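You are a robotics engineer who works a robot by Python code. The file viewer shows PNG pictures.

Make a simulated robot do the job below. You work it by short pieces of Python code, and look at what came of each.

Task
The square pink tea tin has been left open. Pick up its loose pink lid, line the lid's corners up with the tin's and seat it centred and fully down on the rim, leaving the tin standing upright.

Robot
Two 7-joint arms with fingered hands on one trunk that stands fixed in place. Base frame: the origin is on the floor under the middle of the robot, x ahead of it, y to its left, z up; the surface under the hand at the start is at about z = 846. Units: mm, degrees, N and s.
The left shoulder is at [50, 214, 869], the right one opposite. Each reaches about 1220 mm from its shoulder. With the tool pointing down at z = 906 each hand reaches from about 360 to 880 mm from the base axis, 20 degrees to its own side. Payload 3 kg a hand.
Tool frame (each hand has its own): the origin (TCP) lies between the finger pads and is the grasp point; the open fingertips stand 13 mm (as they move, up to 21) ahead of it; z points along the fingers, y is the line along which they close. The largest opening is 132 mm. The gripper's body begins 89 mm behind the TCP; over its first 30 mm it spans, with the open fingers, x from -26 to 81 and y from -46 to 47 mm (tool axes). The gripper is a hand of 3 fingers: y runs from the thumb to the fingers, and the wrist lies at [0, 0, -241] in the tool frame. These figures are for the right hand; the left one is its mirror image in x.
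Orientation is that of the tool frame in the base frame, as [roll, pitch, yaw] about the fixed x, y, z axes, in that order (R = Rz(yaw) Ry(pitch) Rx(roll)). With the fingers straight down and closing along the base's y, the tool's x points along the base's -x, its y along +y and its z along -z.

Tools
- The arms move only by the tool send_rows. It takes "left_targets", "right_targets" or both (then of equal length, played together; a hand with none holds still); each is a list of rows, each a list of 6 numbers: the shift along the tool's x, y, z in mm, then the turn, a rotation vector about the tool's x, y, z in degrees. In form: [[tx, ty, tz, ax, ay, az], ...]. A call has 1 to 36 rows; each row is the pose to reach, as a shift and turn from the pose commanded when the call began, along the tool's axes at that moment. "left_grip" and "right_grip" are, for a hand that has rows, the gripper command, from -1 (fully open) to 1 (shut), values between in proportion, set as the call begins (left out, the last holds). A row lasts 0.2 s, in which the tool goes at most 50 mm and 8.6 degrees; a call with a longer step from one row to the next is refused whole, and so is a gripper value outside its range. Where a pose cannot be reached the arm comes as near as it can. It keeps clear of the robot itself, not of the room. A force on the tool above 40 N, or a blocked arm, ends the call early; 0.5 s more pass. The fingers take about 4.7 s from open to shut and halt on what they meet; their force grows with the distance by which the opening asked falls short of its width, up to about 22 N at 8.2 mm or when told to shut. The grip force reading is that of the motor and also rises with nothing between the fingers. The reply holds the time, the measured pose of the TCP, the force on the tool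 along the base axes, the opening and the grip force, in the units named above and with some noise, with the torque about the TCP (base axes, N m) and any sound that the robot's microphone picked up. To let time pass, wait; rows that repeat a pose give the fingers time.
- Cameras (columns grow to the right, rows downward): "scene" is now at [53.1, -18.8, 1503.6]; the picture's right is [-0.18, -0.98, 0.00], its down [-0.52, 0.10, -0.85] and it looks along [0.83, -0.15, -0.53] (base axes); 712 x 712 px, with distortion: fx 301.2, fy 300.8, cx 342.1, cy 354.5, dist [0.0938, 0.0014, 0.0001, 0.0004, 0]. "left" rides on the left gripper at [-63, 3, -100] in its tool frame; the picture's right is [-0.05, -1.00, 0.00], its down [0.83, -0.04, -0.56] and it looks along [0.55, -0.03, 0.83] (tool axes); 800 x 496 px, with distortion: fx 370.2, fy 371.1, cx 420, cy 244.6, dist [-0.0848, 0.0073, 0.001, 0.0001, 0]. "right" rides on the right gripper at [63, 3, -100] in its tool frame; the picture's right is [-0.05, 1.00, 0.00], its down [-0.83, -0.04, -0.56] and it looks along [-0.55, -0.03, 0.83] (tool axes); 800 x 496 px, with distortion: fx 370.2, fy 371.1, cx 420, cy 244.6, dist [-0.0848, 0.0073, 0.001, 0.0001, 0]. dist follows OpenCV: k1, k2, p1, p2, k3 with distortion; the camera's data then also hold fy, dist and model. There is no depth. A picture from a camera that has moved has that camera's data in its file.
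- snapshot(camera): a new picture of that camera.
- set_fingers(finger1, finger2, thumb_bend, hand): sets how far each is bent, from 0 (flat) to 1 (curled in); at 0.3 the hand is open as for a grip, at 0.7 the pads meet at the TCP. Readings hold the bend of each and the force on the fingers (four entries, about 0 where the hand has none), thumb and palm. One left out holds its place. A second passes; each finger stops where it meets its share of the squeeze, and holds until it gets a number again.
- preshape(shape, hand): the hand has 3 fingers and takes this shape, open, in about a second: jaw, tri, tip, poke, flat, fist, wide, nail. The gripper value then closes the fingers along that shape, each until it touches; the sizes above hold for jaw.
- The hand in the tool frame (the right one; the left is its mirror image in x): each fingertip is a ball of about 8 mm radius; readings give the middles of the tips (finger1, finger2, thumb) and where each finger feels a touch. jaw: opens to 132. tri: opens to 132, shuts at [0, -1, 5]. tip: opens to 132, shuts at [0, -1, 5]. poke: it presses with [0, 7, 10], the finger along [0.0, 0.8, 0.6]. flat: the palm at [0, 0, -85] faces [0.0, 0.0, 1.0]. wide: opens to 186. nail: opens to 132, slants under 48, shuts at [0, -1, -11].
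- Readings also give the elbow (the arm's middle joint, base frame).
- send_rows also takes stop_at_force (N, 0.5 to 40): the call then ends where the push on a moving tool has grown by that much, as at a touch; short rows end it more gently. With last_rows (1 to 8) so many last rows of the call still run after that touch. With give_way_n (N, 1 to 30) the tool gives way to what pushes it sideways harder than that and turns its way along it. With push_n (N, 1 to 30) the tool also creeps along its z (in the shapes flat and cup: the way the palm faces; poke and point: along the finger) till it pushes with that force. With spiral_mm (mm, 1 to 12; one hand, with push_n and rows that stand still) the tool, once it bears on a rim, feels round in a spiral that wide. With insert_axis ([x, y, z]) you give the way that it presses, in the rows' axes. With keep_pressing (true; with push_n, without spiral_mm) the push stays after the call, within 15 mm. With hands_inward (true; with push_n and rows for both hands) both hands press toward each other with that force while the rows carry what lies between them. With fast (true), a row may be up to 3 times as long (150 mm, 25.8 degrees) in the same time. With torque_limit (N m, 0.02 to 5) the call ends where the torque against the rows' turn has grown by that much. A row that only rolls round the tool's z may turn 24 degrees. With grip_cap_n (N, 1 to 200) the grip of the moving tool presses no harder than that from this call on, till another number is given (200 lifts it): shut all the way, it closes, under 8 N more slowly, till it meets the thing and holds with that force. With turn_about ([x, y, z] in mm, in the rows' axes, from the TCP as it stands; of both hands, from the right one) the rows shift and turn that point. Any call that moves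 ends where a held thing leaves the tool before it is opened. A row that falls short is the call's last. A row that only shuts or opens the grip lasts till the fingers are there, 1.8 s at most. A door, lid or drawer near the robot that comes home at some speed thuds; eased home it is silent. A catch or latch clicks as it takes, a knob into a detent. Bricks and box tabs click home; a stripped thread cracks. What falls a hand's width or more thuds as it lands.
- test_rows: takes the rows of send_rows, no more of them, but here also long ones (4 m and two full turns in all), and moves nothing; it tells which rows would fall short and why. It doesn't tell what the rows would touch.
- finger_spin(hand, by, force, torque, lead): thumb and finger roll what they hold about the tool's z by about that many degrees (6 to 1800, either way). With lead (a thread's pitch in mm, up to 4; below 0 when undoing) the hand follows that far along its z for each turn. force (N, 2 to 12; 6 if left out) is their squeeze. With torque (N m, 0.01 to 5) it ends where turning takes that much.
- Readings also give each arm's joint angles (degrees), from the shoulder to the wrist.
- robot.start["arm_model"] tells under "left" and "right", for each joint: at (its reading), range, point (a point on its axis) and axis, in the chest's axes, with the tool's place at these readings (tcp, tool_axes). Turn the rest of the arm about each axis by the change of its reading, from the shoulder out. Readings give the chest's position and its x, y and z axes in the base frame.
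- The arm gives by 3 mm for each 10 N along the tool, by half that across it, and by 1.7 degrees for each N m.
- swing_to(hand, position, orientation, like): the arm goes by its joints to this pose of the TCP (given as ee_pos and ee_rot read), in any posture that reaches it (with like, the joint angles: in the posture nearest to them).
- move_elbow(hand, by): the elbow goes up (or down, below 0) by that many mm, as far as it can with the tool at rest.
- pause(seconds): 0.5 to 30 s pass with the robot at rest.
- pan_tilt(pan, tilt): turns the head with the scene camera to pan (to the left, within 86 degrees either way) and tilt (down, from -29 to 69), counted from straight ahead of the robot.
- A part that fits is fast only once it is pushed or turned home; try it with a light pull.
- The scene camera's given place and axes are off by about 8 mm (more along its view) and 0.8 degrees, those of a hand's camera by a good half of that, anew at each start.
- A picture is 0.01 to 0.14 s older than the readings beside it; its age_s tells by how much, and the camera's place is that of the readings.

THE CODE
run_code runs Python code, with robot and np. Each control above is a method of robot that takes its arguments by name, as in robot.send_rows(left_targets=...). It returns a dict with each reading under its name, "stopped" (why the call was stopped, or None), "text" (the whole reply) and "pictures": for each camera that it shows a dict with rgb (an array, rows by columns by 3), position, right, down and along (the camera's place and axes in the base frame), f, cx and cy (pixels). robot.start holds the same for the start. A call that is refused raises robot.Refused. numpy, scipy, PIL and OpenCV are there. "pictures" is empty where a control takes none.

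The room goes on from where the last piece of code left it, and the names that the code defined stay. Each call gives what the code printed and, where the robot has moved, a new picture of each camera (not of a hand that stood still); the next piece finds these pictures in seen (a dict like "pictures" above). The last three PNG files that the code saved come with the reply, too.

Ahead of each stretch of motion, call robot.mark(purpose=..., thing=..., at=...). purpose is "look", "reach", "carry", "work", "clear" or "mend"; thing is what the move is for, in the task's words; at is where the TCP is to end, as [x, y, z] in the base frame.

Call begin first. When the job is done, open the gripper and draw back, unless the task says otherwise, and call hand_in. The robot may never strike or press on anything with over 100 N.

Request:
begin()

```text
The code runs in /workdir/runs/start0.
t: 0.0
left_ee_pos: [526.9, 82.4, 1174.2]
left_ee_rot: [-180.0, -0.1, 169.9]
left_force: [0.3, -0.2, -0.1]
left_moment: [0.02, 0.0, 0.03]
left_width: 132.0
left_grasp_force: 0.1
left_shape: jaw
left_bend: [0.3, 0.3, 0.3]
left_finger forces: [0.0, 0.0, 0.0, 0.0, 0.1, 0.1]
left_fingertips: [[-11.9, 74.2, 4.5], [12.3, 74.0, 4.3], [-0.5, -74.7, 3.6]]
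left_joint angles: [-10.2, 5.2, -3.0, 15.4, 5.9, 34.2, 93.0]
left_elbow: [284.5, 141.2, 1475.0]
right_ee_pos: [453.0, -279.0, 1179.2]
right_ee_rot: [-180.0, -0.1, 169.8]
right_force: [-0.8, 0.4, 0.4]
right_moment: [0.02, 0.0, -0.03]
right_width: 132.0
right_grasp_force: 0.1
right_shape: jaw
right_bend: [0.3, 0.3, 0.3]
right_finger forces: [0.0, 0.0, 0.0, 0.0, 0.0, 0.0]
right_fingertips: [[12.0, 73.5, 5.0], [-11.8, 73.8, 5.9], [0.0, -75.6, 4.3]]
right_joint angles: [-2.0, 0.6, 6.9, 19.5, -13.9, 33.3, -80.7]
right_elbow: [205.3, -274.8, 1491.6]
chest position: [0.4, 0.7, 953.0]
chest axes: [[1.0, 0.0, 0.0], [0.0, 1.0, 0.0], [0.0, 0.0, 1.0]]
head pan, tilt: [-10.3, 32.2]
at 0 s; pictures: scene, right, left
```

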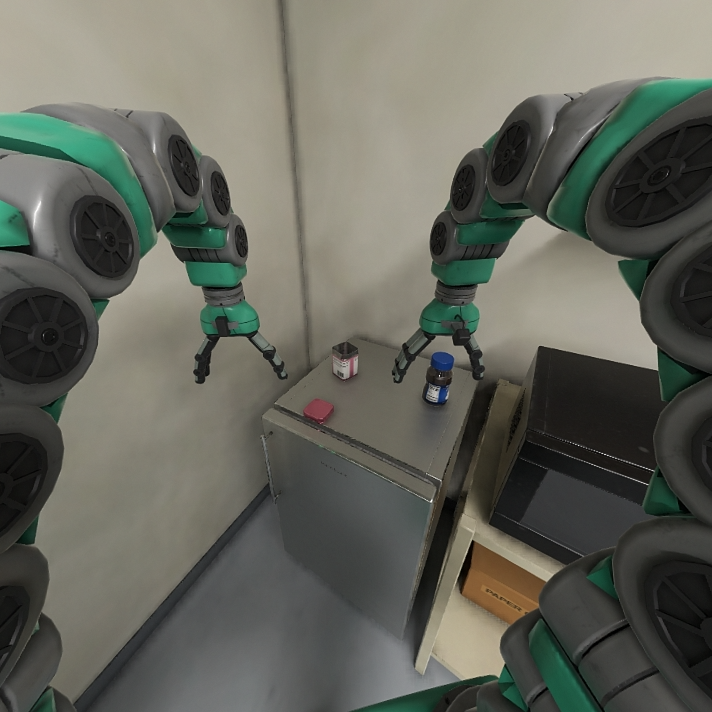

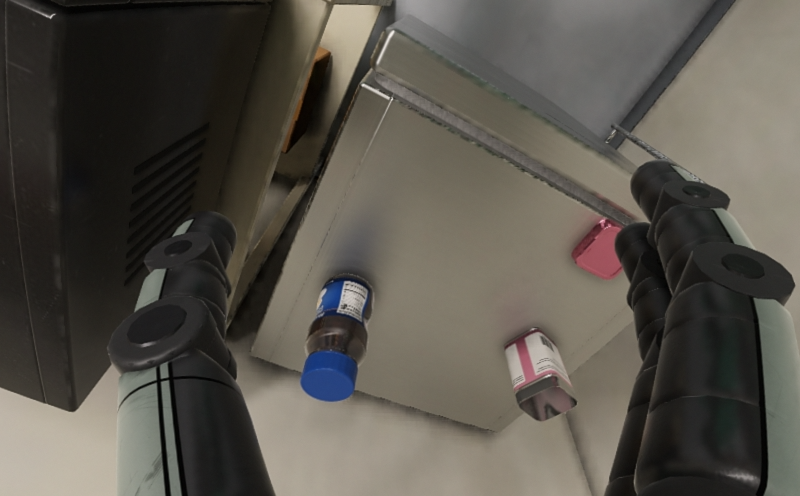

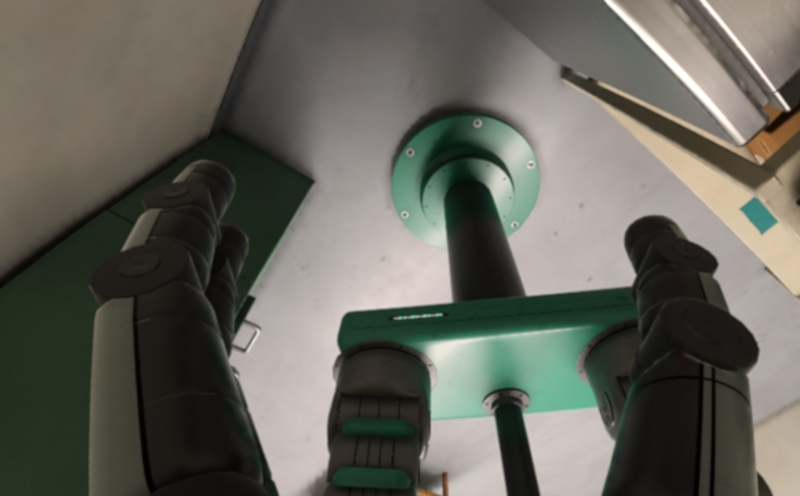

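```python
import cv2, json
from PIL import Image
from scipy.spatial.transform import Rotation as Rot
S=robot.start
print(S.keys())
for k,p in S['pictures'].items():
    print(k,{a:b for a,b in p.items() if a!='rgb'})
print(S['arm_model'])
def crop(p,box,s,name):
    im=Image.fromarray(p['rgb']).crop(box)
    im=im.resize((im.width*s,im.height*s),Image.BICUBIC); im.save(name)
crop(S['pictures']['scene'],(280,325,380,435),9,'a.png')
crop(S['pictures']['right'],(480,200,660,440),5,'b.png')
```

```text
dict_keys(['stopped', 'text', 't', 'left_ee_pos', 'left_ee_rot', 'left_force', 'left_moment', 'left_width', 'left_grasp_force', 'left_shape', 'left_bend', 'left_finger forces', 'left_fingertips', 'left_joint angles', 'left_elbow', 'right_ee_pos', 'right_ee_rot', 'right_force', 'right_moment', 'right_width', 'right_grasp_force', 'right_shape', 'right_bend', 'right_finger forces', 'right_fingertips', 'right_joint angles', 'right_elbow', 'chest position', 'chest axes', 'head pan, tilt', 'pictures', 'arm_model'])
scene {'position': array([  53.1,  -18.8, 1503.6]), 'right': array([-0.1796, -0.9837,  0.    ]), 'down': array([-0.5238,  0.0956, -0.8465]), 'along': array([ 0.8327, -0.152 , -0.5324]), 'f': 301.2, 'cx': 342.1, 'cy': 354.5, 'fy': 300.8, 'dist': array([0.0938, 0.0014, 0.0001, 0.0004, 0.    ]), 'model': 'radial', 'age_s': 0.023}
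right {'position': array([ 392.6, -264.1, 1280.7]), 'right': array([0.2273, 0.9739, 0.0018]), 'down': array([ 0.8091, -0.19  ,  0.5562]), 'along': array([ 0.5418, -0.125 , -0.8311]), 'f': 370.2, 'cx': 420.0, 'cy': 244.6, 'fy': 371.1, 'dist': array([-0.0848,  0.0073,  0.001 ,  0.0001,  0.    ]), 'model': 'radial', 'age_s': 0.045}
left {'position': array([ 588.7,   75.1, 1274.1]), 'right': array([-0.1261, -0.992 ,  0.001 ]), 'down': array([-0.8249,  0.1054,  0.5554]), 'along': array([-0.551 ,  0.0691, -0.8317]), 'f': 370.2, 'cx': 420.0, 'cy': 244.6, 'fy': 371.1, 'dist': array([-0.0848,  0.0073,  0.001 ,  0.0001,  0.    ]), 'model': 'radial', 'age_s': 0.04}
{'left': {'at': [-10.22, 5.21, -2.99, 15.38, 5.89, 34.23, 93.01], 'range': [[-141.0, 141.0], [-24.0, 37.0], [-36.0, 36.0], [-17.0, 37.0], [-164.0, 164.0], [-39.0, 39.0], [-172.0, 172.0]], 'point': [[50.0, 213.8, -85.0], [70.2, 210.1, 150.0], [109.7, 199.0, 295.8], [282.5, 139.7, 520.4], [354.5, 122.9, 537.1], [526.8, 82.7, 461.1], [526.9, 82.7, 401.1]], 'axis': [[0.0, 0.0, 1.0], [0.5321, 2.9524, 0.0], [-1.8955, 0.3416, 0.5387], [0.816, 3.8953, 0.4007], [-0.95, 0.2216, -0.2201], [0.6815, 2.9216, 0.0003], [-0.0003, -0.0001, 1.0]], 'slides': [False, False, False, False, False, False, False], 'tcp': [526.9, 82.7, 219.7], 'tool_axes': [[-0.9844, 0.1758, -0.0003], [0.1758, 0.9844, 0.0001], [0.0003, 0.0001, -1.0]]}, 'right': {'at': [-2.03, 0.57, 6.89, 19.53, -13.93, 33.27, -80.66], 'range': [[-141.0, 141.0], [-24.0, 37.0], [-36.0, 36.0], [-17.0, 37.0], [-164.0, 164.0], [-39.0, 39.0], [-172.0, 172.0]], 'point': [[50.0, -213.7, -85.0], [52.2, -213.7, 151.5], [57.0, -222.6, 302.4], [203.8, -275.9, 536.6], [278.4, -277.0, 549.5], [454.0, -279.4, 467.2], [454.0, -279.3, 407.2]], 'axis': [[0.0, 0.0, -1.0], [-0.1062, 2.9981, 0.0], [1.9979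, 0.0708, -0.0593], [-0.1092, 3.8834, 0.9526], [0.9852, -0.0141, 0.1706], [0.0425, 2.9997, 0.003], [0.0005, 0.001, -1.0]], 'slides': [False, False, False, False, False, False, False], 'tcp': [454.1, -279.2, 225.9], 'tool_axes': [[-0.9843, 0.1763, -0.0003], [0.1763, 0.9843, 0.001], [0.0005, 0.001, -1.0]]}}
at 0 s; pictures: a.png, b.png
```

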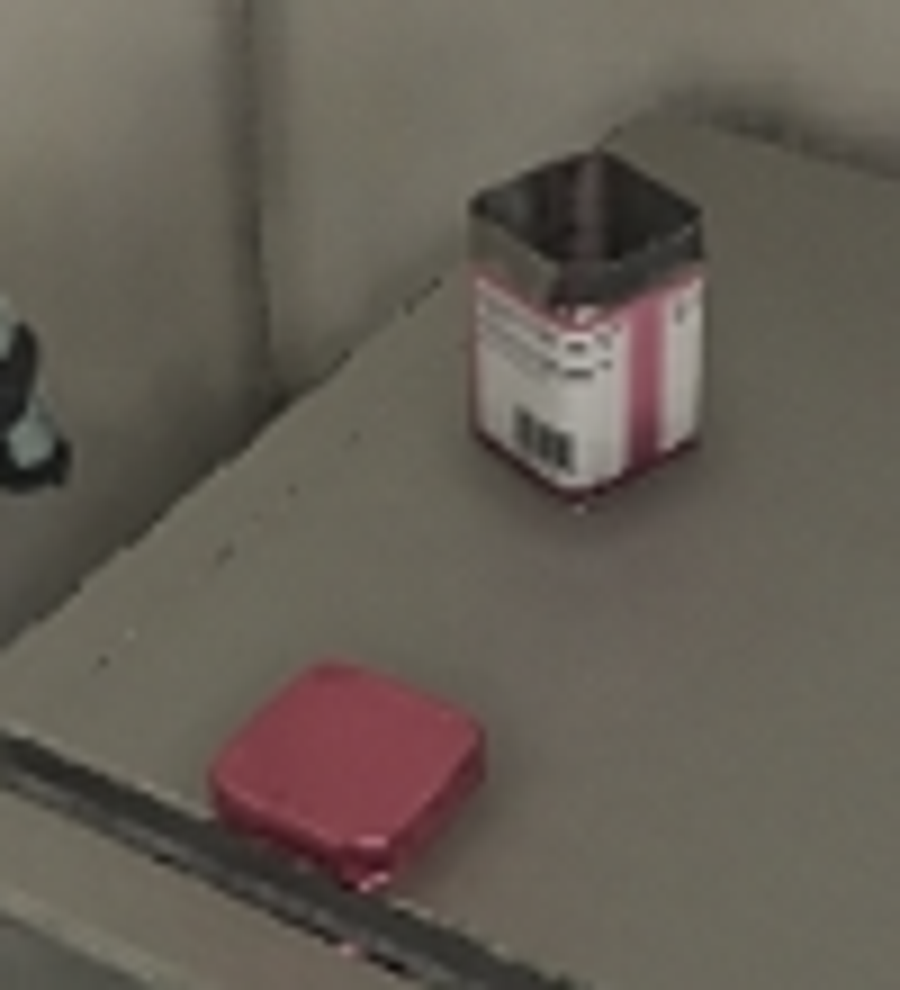

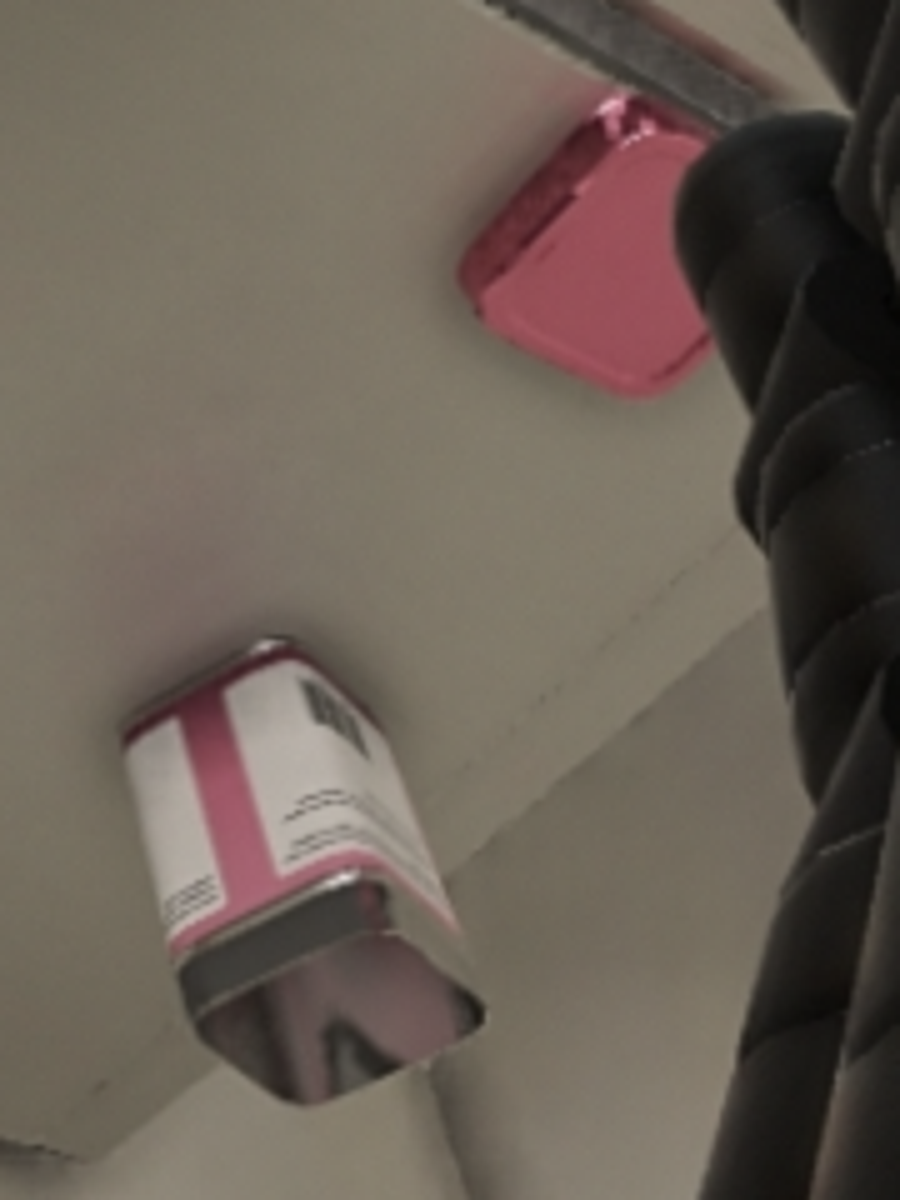

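```python
def K(p): return np.array([[p['f'],0,p['cx']],[0,p['fy'],p['cy']],[0,0,1.]])
def RC(p):
    M=np.array([p['right'],p['down'],p['along']]).T
    u,s,vt=np.linalg.svd(M); return u@vt
def ray(p,uv):
    n=cv2.undistortPointsIter(np.array([[uv]],float),K(p),np.array(p['dist']),None,None,(3,100,1e-9))[0,0]
    d=RC(p)@np.array([n[0],n[1],1]); return np.array(p['position'],float),d/np.linalg.norm(d)
def onz(p,uv,z):
    o,d=ray(p,uv); return o+d*(z-o[2])/d[2]
def proj(p,X):
    X=np.atleast_2d(X).astype(float); Xc=(X-p['position'])@RC(p)
    return cv2.projectPoints(Xc,np.zeros(3),np.zeros(3),K(p),np.array(p['dist']))[0][:,0]
def tri(*obs):
    A=np.zeros((3,3));b=np.zeros(3);rs=[]
    for p,uv in obs:
        o,d=ray(p,uv);M=np.eye(3)-np.outer(d,d);A+=M;b+=M@o;rs.append((o,M))
    X=np.linalg.solve(A,b);return X,[round(float(np.linalg.norm(M@(X-o))),1) for o,M in rs]
sc=S['pictures']['scene'];rc=S['pictures']['right']
A=lambda x,y:(280+(x+.5)/9-.5,325+(y+.5)/9-.5)
B=lambda x,y:(480+(x+.5)/5-.5,200+(y+.5)/5-.5)
np.set_printoptions(precision=1,suppress=True)
print('tin bottom near',tri((sc,A(578,505)),(rc,B(272,637))))
print('tin top near',tri((sc,A(572,262)),(rc,B(385,930))))
print('tin top far',tri((sc,A(598,150)),(rc,B(298,1106))))
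print('tin top left',tri((sc,A(470,203)),(rc,B(487,1020))))
print('tin top right',tri((sc,A(703,210)),(rc,B(193,1025))))
print('lid top near',tri((sc,A(378,845)),(rc,B(645,135))))
print('lid top right',tri((sc,A(484,730)),(rc,B(480,305))))
print('lid top far',tri((sc,A(330,661)),(rc,B(640,398))))
print('lid bot near',tri((sc,A(372,885)),(rc,B(618,95))))
for z in (846,860):
  print([onz(sc,A(*q),z) for q in [(378,845),(484,730),(330,661),(210,780)]])
  print([onz(rc,B(*q),z) for q in [(645,135),(480,305),(640,398)]])
```

```text
tin bottom near (array([ 883.7, -179.1,  854.2]), [7.5, 7.5])
tin top near (array([ 888.2, -175.5,  965.1]), [6.3, 6.3])
tin top far (array([ 984.9, -203.3,  958.3]), [4.2, 4.2])
tin top left (array([ 943.2, -145. ,  963.6]), [4.6, 4.6])
tin top right (array([ 925.9, -233.6,  960.8]), [4.8, 4.8])
lid top near (array([688.1, -77.5, 880.7]), [5.7, 5.7])
lid top right (array([ 736.7, -119.5,  878.6]), [6.4, 6.4])
lid top far (array([784.6, -71.8, 875.9]), [6.3, 6.3])
lid bot near (array([688.7, -75.7, 861.6]), [7.0, 7.0])
[array([731.5, -78.9, 846. ]), array([ 781.8, -123.1,  846. ]), array([829.3, -73. , 846. ]), array([773.9, -25.1, 846. ])]
[array([706.8, -65.4, 846. ]), array([ 756.2, -111.8,  846. ]), array([804.6, -61.7, 846. ])]
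[array([717.1, -77.6, 860. ]), array([ 766.3, -120.9,  860. ]), array([812.8, -71.8, 860. ]), array([758.5, -24.9, 860. ])]
[array([696.6, -71.8, 860. ]), array([ 744.5, -116.7,  860. ]), array([791.4, -68.2, 860. ])]
at 0 s; pictures: none, as the robot has not moved
```

```python
def Rm(rpy): return Rot.from_euler('xyz',rpy,degrees=True).as_matrix()
from PIL import ImageDraw
def overlay(p,box,s,name,pts=(),lines=(),circ=()):
    im=Image.fromarray(p['rgb']).crop(box); im=im.resize((im.width*s,im.height*s),Image.BICUBIC); d=ImageDraw.Draw(im)
    T=lambda uv:((uv[0]-box[0]+.5)*s-.5,(uv[1]-box[1]+.5)*s-.5)
    for X in pts:
        x,y=T(proj(p,X)[0]); d.ellipse((x-2,y-2,x+2,y+2),fill=(255,255,0))
    for X,r in circ:
        v=X-p['position'];v/=np.linalg.norm(v);a=np.cross(v,[0,0,1]);a/=np.linalg.norm(a);b=np.cross(v,a)
        L=[X+r*(np.cos(t)*a+np.sin(t)*b) for t in np.linspace(0,2*np.pi,40)]
        d.line([T(u) for u in proj(p,np.array(L))],fill=(255,255,0))
    for L in lines: d.line([T(u) for u in proj(p,np.array(L))],fill=(0,255,255))
    im.save(name)
tips=[]
for h in('left','right'):
    tips+=[np.array(S[h+'_ee_pos'])+Rm(S[h+'_ee_rot'])@np.array(t) for t in S[h+'_fingertips']]
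overlay(sc,(180,320,500,400),5,'a.png',circ=[(t,8) for t in tips])
overlay(rc,(0,0,800,496),2,'b.png',circ=[(t,8) for t in tips[3:]])
def Rtool(head,lean):
    # fingers down, leaning forward along heading; tool x backward
    return Rot.from_euler('z',head,degrees=True).as_matrix()@Rot.from_euler('y',-lean,degrees=True).as_matrix()@np.diag([-1.,1,-1])
def row(P0,R0,P,R):
    return list(R0.T@(np.array(P)-P0))+list(Rot.from_matrix(R0.T@R).as_rotvec(degrees=True))
P0=np.array(S['right_ee_pos']);R0=Rm(S['right_ee_rot'])
for lean in (0,15,25,35):
    r=robot.test_rows(right_targets=[row(P0,R0,[940,-190,955],Rtool(31,lean))])
    print(lean,r['text'])
```

```text
0 right hand would fall short: row 1 (row 1: joint 6 at its end (1 is at the shoulder); short by 167.0 mm and 12.0 degrees; no clear posture reaches the last pose from here; it does with the tool turned by [15.0, -26.0, 0.0] degrees about the base axes)
right fingertips at the last pose, as now bent (base frame): [[893.0, -132.0, 951.0], [914.0, -120.0, 952.0], [980.0, -254.0, 953.0]]
15 right hand would fall short: row 1 (row 1: the arm can't take that pose from this posture; short by 75.0 mm and 6.0 degrees; no clear posture reaches the last pose from here; it does with the tool turned by [8.0, -13.0, 0.0] degrees about the base axes)
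right fingertips at the last pose, as now bent (base frame): [[894.0, -132.0, 949.0], [914.0, -120.0, 955.0], [981.0, -253.0, 953.0]]
25 right hand would fall short: row 1 (row 1: the arm can't take that pose from this posture; short by 5.0 mm and 0.0 degrees; no clear posture reaches the last pose from here; it does with the tool turned by [-12.0, -7.0, -6.0] degrees about the base axes)
right fingertips at the last pose, as now bent (base frame): [[896.0, -131.0, 947.0], [914.0, -120.0, 957.0], [982.0, -253.0, 953.0]]
35 every row is in reach
right fingertips at the last pose, as now bent (base frame): [[897.0, -130.0, 946.0], [914.0, -120.0, 959.0], [982.0, -253.0, 953.0]]
at 0 s; pictures: scene, a.png, b.png
```

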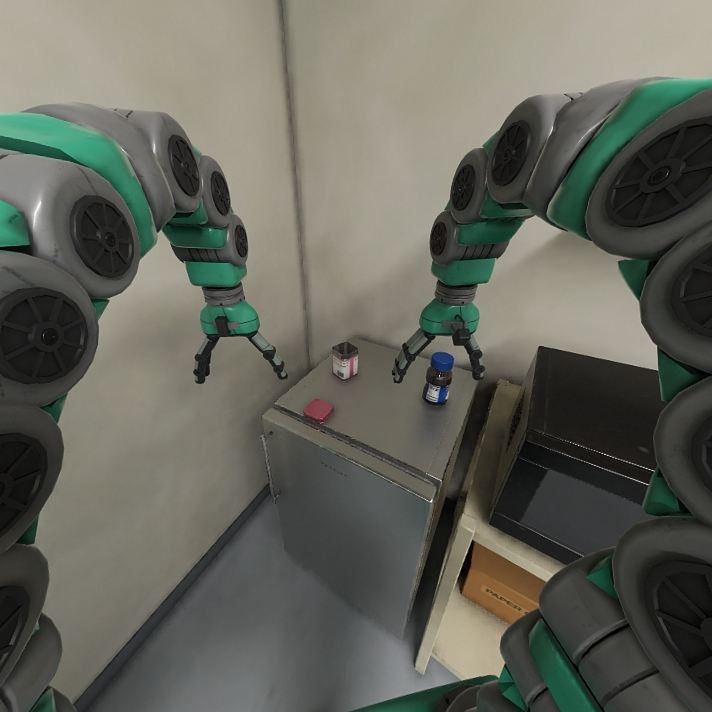

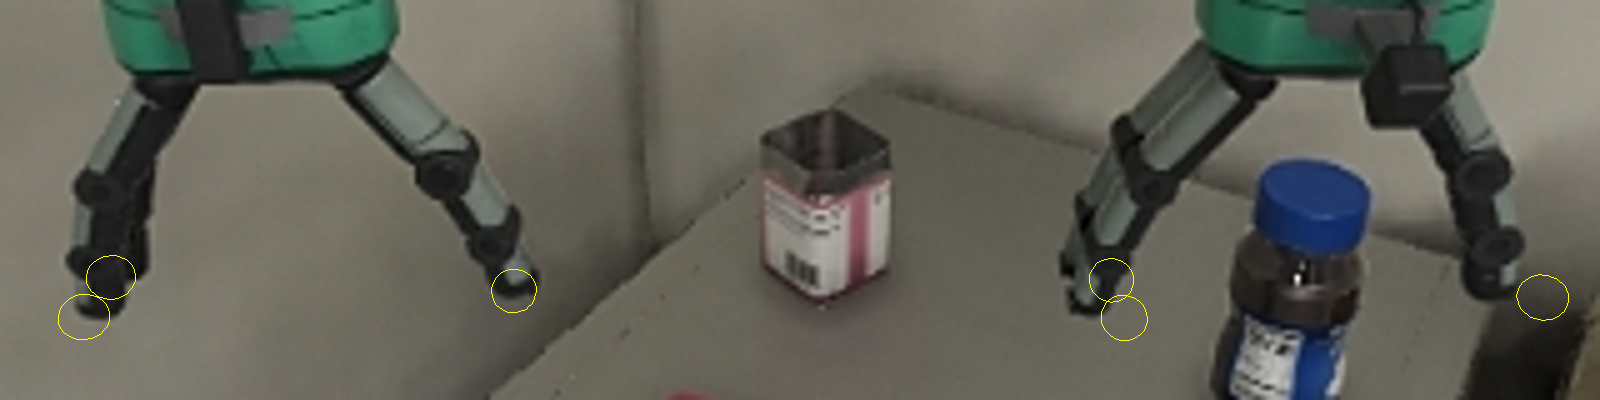

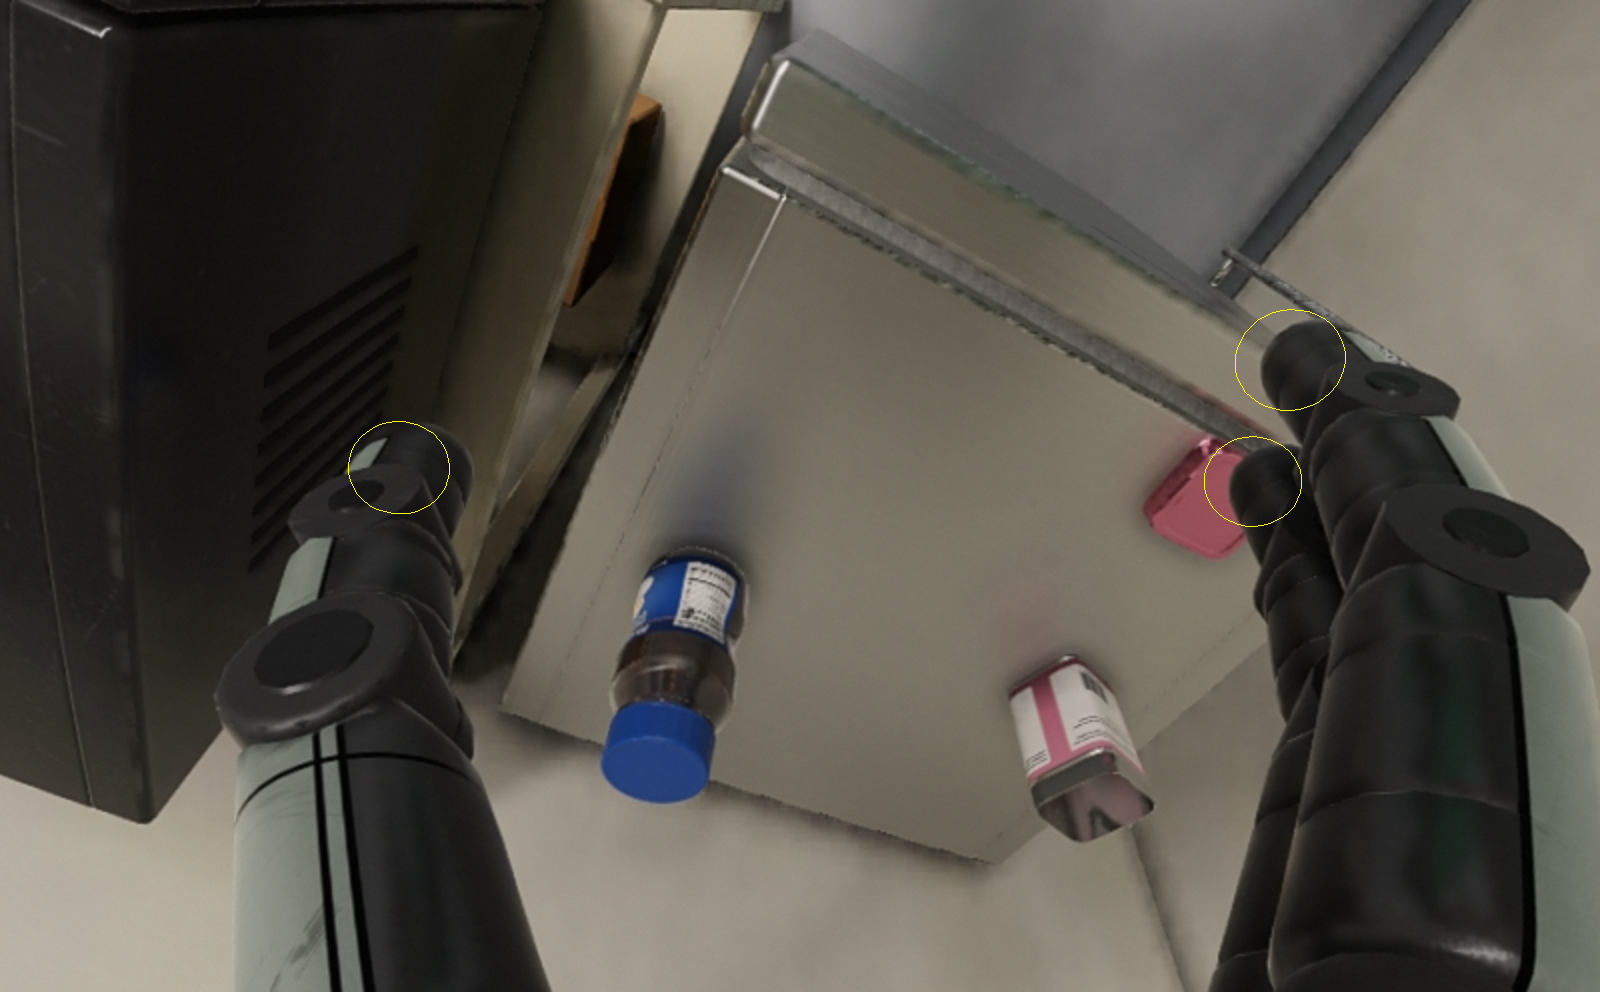

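```python
from scipy.spatial.transform import Slerp
views=[]
def grab(n=6,cam='right'):
    rs=[robot.snapshot(camera=cam) for _ in range(n)]
    ps=[r['pictures'][cam] for r in rs]
    p=dict(ps[0]); p['rgbf']=np.mean([q['rgb'].astype(np.float32) for q in ps],0); p['rgb']=np.clip(p['rgbf']+.5,0,255).astype(np.uint8)
    for k in('position','right','down','along'): p[k]=np.mean([q[k] for q in ps],0)
    if 'right_ee_pos' in rs[0]:
        p['P']=np.mean([r['right_ee_pos'] for r in rs],0)
        p['R']=Rot.from_matrix([Rm(r['right_ee_rot']) for r in rs]).mean().as_matrix()
        p['tips']=np.mean([r['right_fingertips'] for r in rs],0)
        p['F']=np.mean([r['right_force'] for r in rs],0)
        p['sdP']=np.std([r['right_ee_pos'] for r in rs],0)
    return p
v0=grab(); s0=grab(cam='scene'); views.append(v0)
print(v0.get('P'),v0.get('sdP'))
cmd=dict(P=v0.get('P',P0).copy(),R=v0.get('R',R0).copy())
def path(P,R,n,ease=True):
    P=np.array(P,float); sl=Slerp([0,1],Rot.from_matrix([cmd['R'],R])); rows=[]
    for i in range(1,n+1):
        t=i/n
        if ease: t=0.5*t+0.5*(3*t*t-2*t**3)
        rows.append([float(x) for x in row(cmd['P'],cmd['R'],cmd['P']+(P-cmd['P'])*t,sl(min(t,1)).as_matrix())])
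    return rows
def show(r):
    print('stopped',r['stopped'],'t',r['t'])
    for k in('ee_pos','ee_rot','force','moment','width','grasp_force','finger forces','fingertips','joint angles'): print(' ',k,r['right_'+k])
def move(P,R,n,ease=True,**kw):
    r=robot.send_rows(right_targets=path(P,R,n,ease),**kw)
    cmd['P']=np.array(P,float);cmd['R']=R.copy(); show(r); return r
T=[590,-195,1085];Rt=Rtool(16,12)
print(robot.test_rows(right_targets=path(T,Rt,7)+[row(cmd['P'],cmd['R'],[720,-100,950],Rtool(46,27)),row(cmd['P'],cmd['R'],[745,-75,865],Rtool(46,27))])['text'])
robot.mark(purpose='reach',thing='pink lid',at=[745,-75,865])
r=move(T,Rt,7)
v1=grab(); s1=grab(cam='scene'); views.append(v1); print(v1.get('P'))
```

```text
None None
every row is in reach
right fingertips at the last pose, as now bent (base frame): [[688.0, -29.0, 856.0], [702.0, -14.0, 867.0], [802.0, -125.0, 863.0]]
stopped None t 1.9
  ee_pos [590.7, -196.8, 1086.2]
  ee_rot [179.9, 12.1, -163.8]
  force [0.1, 0.4, -0.6]
  moment [-0.01, 0.0, 0.0]
  width 132.0
  grasp_force 0.0
  finger forces [0.0, 0.0, 0.1, 0.0, 0.0, 0.0]
  fingertips [[12.0, 73.5, 5.0], [-11.8, 73.8, 5.9], [0.0, -75.6, 4.3]]
  joint angles [-11.2, 3.9, 9.3, 21.3, -16.9, 23.6, -96.8]
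None
at 2 s; pictures: scene, right
```

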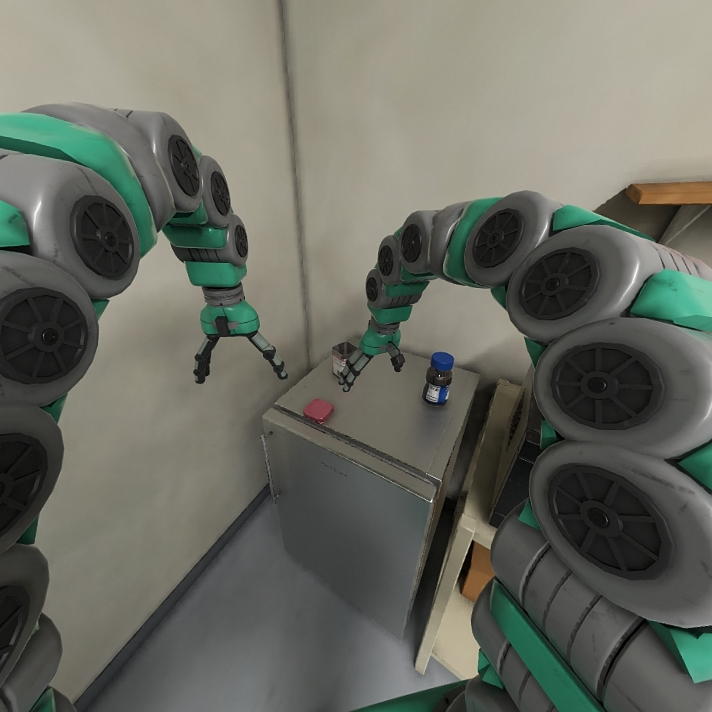

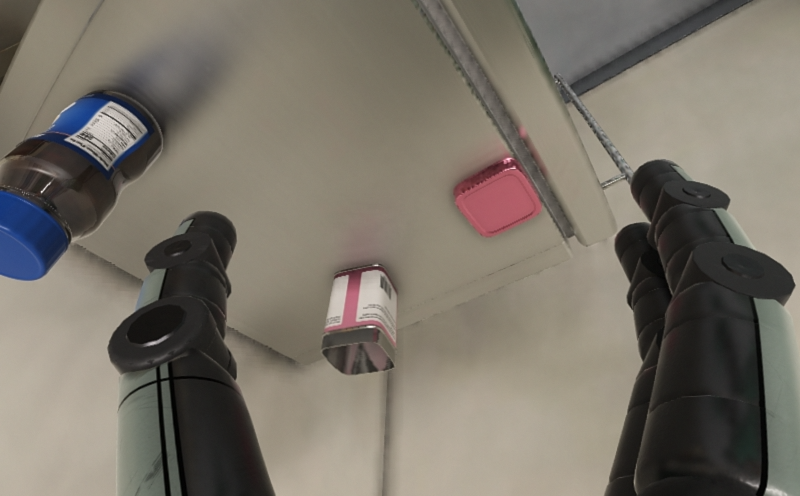

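```python
rr=robot.snapshot(camera='right'); print(rr.keys(), rr['text'])
for i in range(3):
    q=robot.snapshot(camera='right')['pictures']['right']; print(q['position'],q['along']*1000)
print(v0['position'],rc['position'],v1['position'])
v0['P']=P0;v0['R']=R0;v1['P']=np.array(r['right_ee_pos']);v1['R']=Rm(r['right_ee_rot'])
for v in (v0,v1):
    print(v['R'].T@(v['position']-v['P']), (v['R'].T@RC(v)).T*1000)
crop(v1,(305,250,415,385),8,'a.png');crop(v1,(440,145,560,250),8,'b.png');crop(v0,(490,315,590,430),8,'c.png')
```

```text
dict_keys(['stopped', 'text', 'taken', 'pictures']) taken
[ 510.7 -215.1 1170.7] [ 695.6  171.2 -697.7]
[ 510.7 -215.1 1170.7] [ 695.6  171.2 -697.7]
[ 510.7 -215.1 1170.7] [ 695.6  171.2 -697.7]
[ 392.6 -264.1 1280.7] [ 392.6 -264.1 1280.7] [ 510.7 -215.1 1170.7]
[  62.3    4.  -101.4] [[ -51.3  998.7   -1.9]
 [-829.   -43.7 -557.6]
 [-556.9  -27.   830.1]]
[ 62.4   4.9 -99.8] [[ -53.5  998.6    1.7]
 [-831.   -43.5 -554.5]
 [-553.7  -31.1  832.2]]
at 2 s; pictures: a.png, b.png, c.png
```

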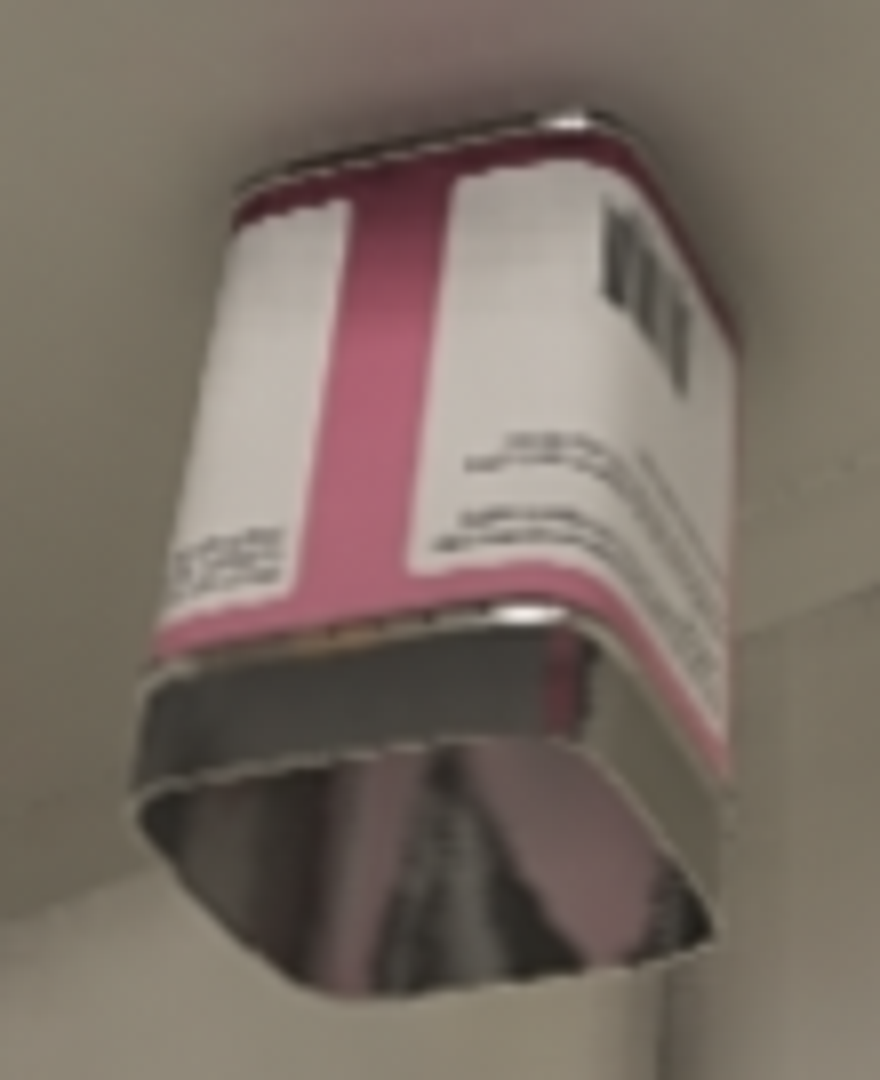

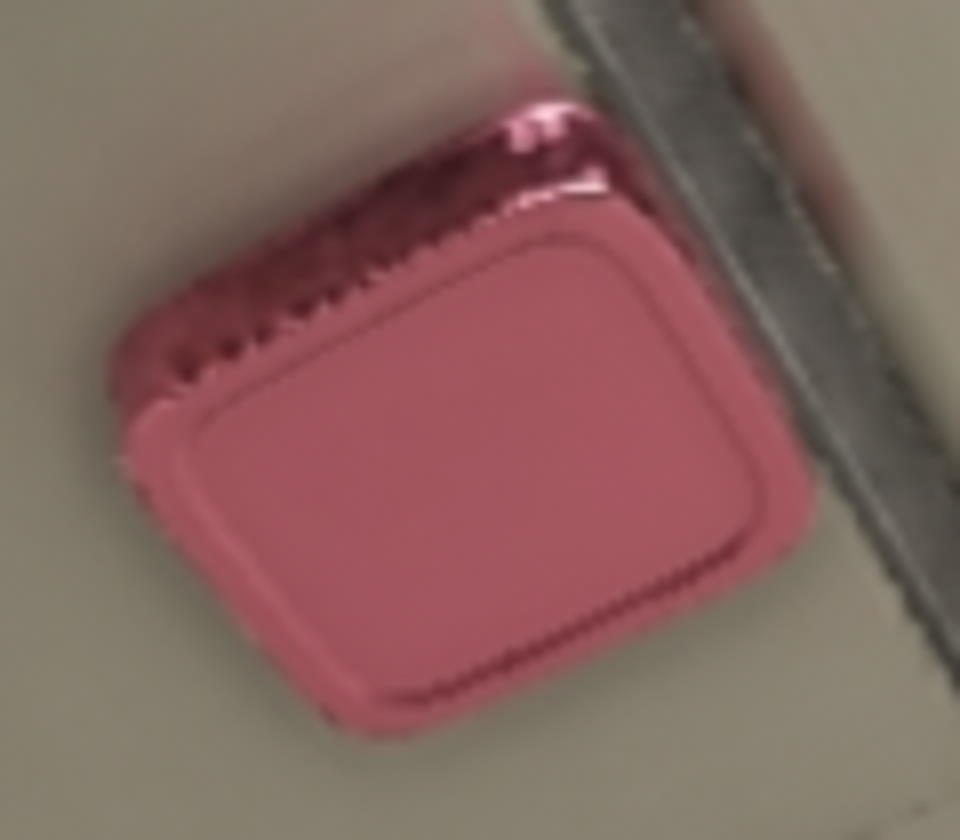

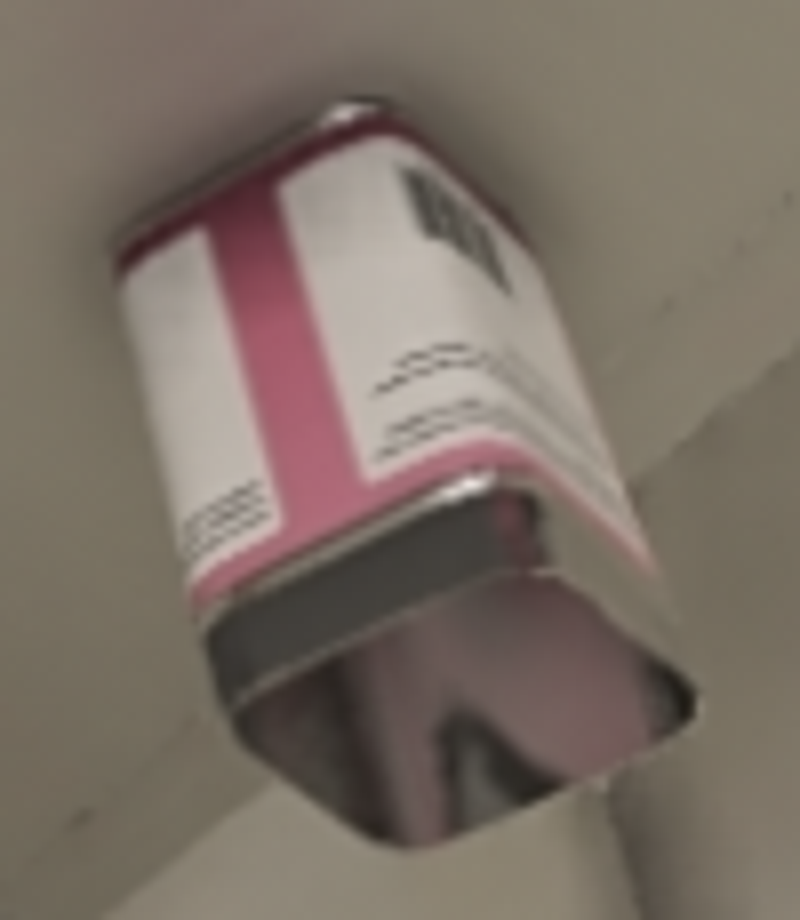

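```python
from scipy.optimize import least_squares
def px(box,s,L): return np.array([(box[0]+(x+.5)/s-.5,box[1]+(y+.5)/s-.5) for x,y in L])
def rsq(w,r,n=10,m=8):
    h=w/2-r;L=[]
    for k,(sx,sy) in enumerate([(1,1),(-1,1),(-1,-1),(1,-1)]):
        for t in np.linspace(0,np.pi/2,n): L.append([sx*h+r*np.cos(t+k*np.pi/2),sy*h+r*np.sin(t+k*np.pi/2),0])
    L=np.array(L);O=[]
    for k in range(4):
        O+=list(L[k*n:(k+1)*n]);a=L[(k+1)*n-1];b=L[((k+1)*n)%(4*n)]
        O+=[a+(b-a)*j/m for j in range(1,m)]
    return np.array(O+[O[0]])
def ring(x,y,z,yaw,w,r): return rsq(w,r)@Rot.from_euler('z',yaw,degrees=True).as_matrix().T+[x,y,z]
def corr(p,c):
    q=dict(p);R=RC(p);q['position']=np.array(p['position'])+R@c[:3];R2=R@Rot.from_rotvec(c[3:6],degrees=True).as_matrix()
    q['right'],q['down'],q['along']=R2.T;return q
def dcurve(U,C):
    a=C[:-1];d=C[1:]-a;w=U[:,None]-a[None];t=np.clip((w*d).sum(2)/((d*d).sum(1)+1e-12),0,1)
    e=w-t[...,None]*d;D=np.linalg.norm(e,axis=2);i=D.argmin(1);k=np.arange(len(U))
    return D[k,i]*np.sign(d[i,0]*e[k,i,1]-d[i,1]*e[k,i,0])
a1=lambda L:px((305,250),8,L);b1=lambda L:px((440,145),8,L);c0=lambda L:px((490,315),8,L);As=lambda L:px((280,325),9,L);B0=lambda L:px((480,200),5,L)
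V={'v0':v0,'v1':v1,'s':s0}
curves=[('v1','rim',a1([(132,810),(170,782),(300,760),(450,738),(550,738),(600,768),(660,850),(717,935),(680,958),(560,975),(420,995),(340,998),(290,980),(200,895)])),
('v0','rim',c0([(230,722),(300,672),(420,612),(530,570),(570,583),(640,642),(698,705),(670,742),(560,797),(410,851),(360,835),(280,778)])),
('s','rim',As([(470,205),(530,175),(598,150),(655,178),(703,210),(640,243),(572,262),(520,238)])),
('v1','tbot',a1([(250,180),(400,143),(520,115),(590,110),(640,150)])),
('v0','tbot',c0([(130,228),(230,165),(320,110),(370,96)])),
('v1','ltop',b1([(125,455),(170,398),(350,295),(520,203),(600,188),(660,240),(740,365),(812,490),(790,550),(620,640),(450,725),(380,742),(325,715),(220,590)])),
('v0','ltop',B0([(480,305),(560,218),(645,133),(690,140),(560,365),(640,398),(690,370)])),
('s','ltop',As([(378,845),(435,790),(484,733),(410,688),(330,661),(265,715),(210,780),(290,822)])),
('v1','lbot',b1([(108,365),(150,312),(300,228),(450,143),(545,100),(600,118)])),
('v0','lbot',B0([(458,272),(520,190),(580,125),(618,95)]))]
feats=[{'v1':a1([(352,200)])[0],'v0':c0([(205,222)])[0]},{'v1':a1([(455,180)])[0],'v0':c0([(277,183)])[0]},{'v1':a1([(408,575)])[0],'v0':c0([(368,484)])[0]},{'v1':a1([(295,594)])[0],'v0':c0([(285,527)])[0]},{'v1':a1([(686,398)])[0],'v0':c0([(513,298)])[0]}]
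known=[('s',px((180,320),5,[(516,280)])[0],tips[2]),('s',px((180,320),5,[(1490,278)])[0],tips[5]),('s',px((180,320),5,[(1087,296)])[0],tips[3]),('s',px((180,320),5,[(100,298)])[0],tips[1])]
names=['tx','ty','tz','tyaw','tw','tr','z0','lx','ly','lyaw','lw','lr','lh']
def model(x):
    g=dict(zip(names,x[12:25]))
    return g,{'rim':ring(g['tx'],g['ty'],g['tz'],g['tyaw'],g['tw'],g['tr']),'tbot':ring(g['tx'],g['ty'],g['z0']+.5,g['tyaw'],g['tw']+2,g['tr']+1),
      'ltop':ring(g['lx'],g['ly'],g['z0']+g['lh'],g['lyaw'],g['lw']-1,g['lr']-.5),'lbot':ring(g['lx'],g['ly'],g['z0']+.5,g['lyaw'],g['lw']+1,g['lr']+.5)}
def cams(x): return {k:corr(p,x[6:12] if k[0]=='s' else x[:6]) for k,p in V.items()}
def res(x):
    g,M=model(x);C=cams(x);o=[x[:3]/3.5,x[3:6]/.4,x[6:9]/[6,6,15],x[9:12]/.6,[(g['z0']-846)/5]]
    for v,m,U in curves:o.append(dcurve(U,proj(C[v],M[m]))/.6)
    for f in feats:
        X,_=tri(*[(C[k],u) for k,u in f.items()])
        for k,u in f.items():o.append((proj(C[k],X)[0]-u)/.4)
    for v,u,X in known:o.append((proj(C[v],X)[0]-u)/1.5)
    return np.concatenate(o)
x0=np.r_[np.zeros(12),935,-190,955,31,72,12,846,745,-75,46,75,13,18]
sol=least_squares(res,x0);x=sol.x
def report(sol):
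    sd=np.sqrt(np.diag(np.linalg.inv(sol.jac.T@sol.jac)));x=sol.x
    print('rms',np.sqrt(np.mean(sol.fun**2)),'hand',x[:6].round(2).tolist(),sd[:6].round(2).tolist(),'scene',x[6:12]);print({n:(round(float(a),1),round(float(b),1)) for n,a,b in zip(names,x[12:],sd[12:])})
report(sol)
```

```text
rms 0.4798496072873412 hand [-2.97, 1.22, 0.5, 0.09, -0.05, 0.17] [2.4, 2.11, 2.08, 0.21, 0.21, 0.19] scene [  4.7   0.  -24.2  -0.5   0.1   0.2]
{'tx': (924.8, 4.3), 'ty': (-194.7, 2.6), 'tz': (962.7, 2.7), 'tyaw': (30.4, 0.9), 'tw': (71.9, 0.9), 'tr': (12.5, 1.3), 'z0': (848.2, 3.1), 'lx': (739.2, 2.8), 'ly': (-74.3, 1.9), 'lyaw': (49.0, 0.6), 'lw': (75.5, 0.7), 'lr': (11.9, 0.9), 'lh': (18.1, 0.6)}
at 2 s; pictures: none, as the robot has not moved
```

```python
for z in (992,958):
  for lean in (18,20,22,24,26):
    t=robot.test_rows(right_targets=[row(cmd['P'],cmd['R'],[739,-74,862],Rtool(49,lean)),row(cmd['P'],cmd['R'],[800,-120,990],Rtool(42,lean)),row(cmd['P'],cmd['R'],[923,-196,z],Rtool(30.4,lean))])['text']
    print(z,lean,t.split('\n')[0][:220])
```

```text
992 18 right hand would fall short: row 3 (row 3: the arm can't take that pose from this posture; short by 37.0 mm and 3.0 degrees; no clear posture reaches the last pose from here; it does with the tool turned by [-12.0, -7.0,
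992 20 right hand would fall short: row 3 (row 3: the arm can't take that pose from this posture; short by 25.0 mm and 2.0 degrees; no clear posture reaches the last pose from here; it does with the tool turned by [-12.0, -7.0,
992 22 right hand would fall short: row 3 (row 3: the arm can't take that pose from this posture; short by 13.0 mm and 1.0 degrees; no clear posture reaches the last pose from here; it does with the tool turned by [-12.0, -7.0,
992 24 every row is in reach
992 26 every row is in reach
958 18 right hand would fall short: row 3 (row 3: the arm can't take that pose from this posture; short by 25.0 mm and 2.0 degrees; no clear posture reaches the last pose from here; it does with the tool turned by [-12.0, -7.0,
958 20 right hand would fall short: row 3 (row 3: the arm can't take that pose from this posture; short by 13.0 mm and 1.0 degrees; no clear posture reaches the last pose from here; it does with the tool turned by [-12.0, -7.0,
958 22 every row is in reach
958 24 every row is in reach
958 26 every row is in reach
at 2 s; pictures: scene
```

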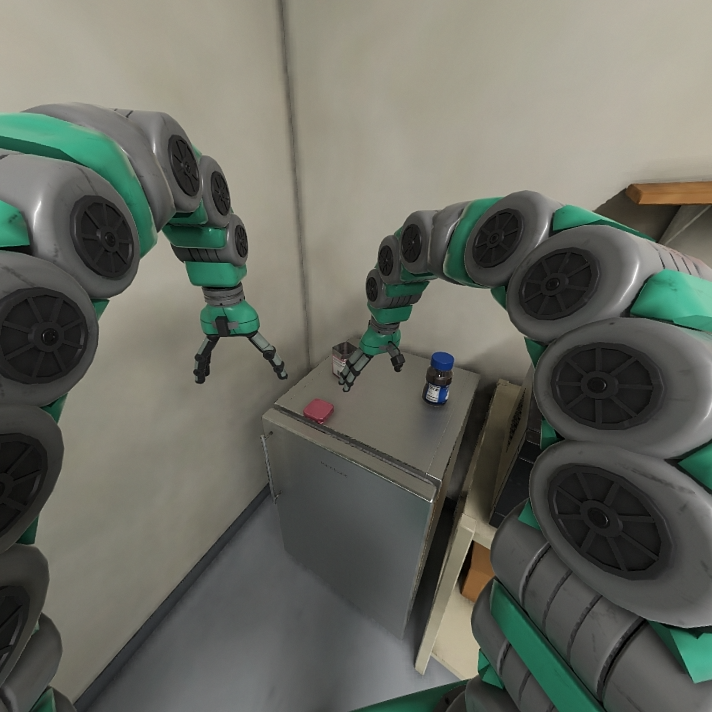

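```python
# nominal mount, to get the noise-free tool pose from the camera data
r=move([719,-97,930],Rtool(49,26),9,right_grip=-0.42)
v2=grab(); s2=grab(cam='scene'); v2['P']=np.array(r['right_ee_pos']);v2['R']=Rm(r['right_ee_rot']);v2['tips']=np.array(r['right_fingertips'])
print(v2['R'].T@(v2['position']-v2['P']), (v2['R'].T@RC(v2)).T*1000)
g,M=model(x)
overlay(corr(v2,x[:6]),(0,0,800,496),2,'a.png',lines=M.values(),circ=[(v2['P']+v2['R']@t,8) for t in v2['tips']])
```

```text
stopped None t 4.2
  ee_pos [720.8, -98.6, 929.5]
  ee_rot [-179.9, 26.1, -130.9]
  force [0.1, -0.2, -0.1]
  moment [-0.02, 0.01, 0.02]
  width 91.1
  grasp_force 0.1
  finger forces [0.0, 0.1, 0.1, 0.0, 0.0, 0.1]
  fingertips [[12.0, 54.1, 6.4], [-11.8, 54.2, 6.6], [-0.6, -56.2, 4.3]]
  joint angles [-25.1, 10.3, 22.5, 19.5, -21.8, 15.8, -133.6]
[ 60.8   5.6 -99.9] [[ -51.9  998.6    1.3]
 [-829.2  -42.4 -557.3]
 [-556.5  -30.   830.3]]
at 4 s; pictures: scene, right, a.png
```

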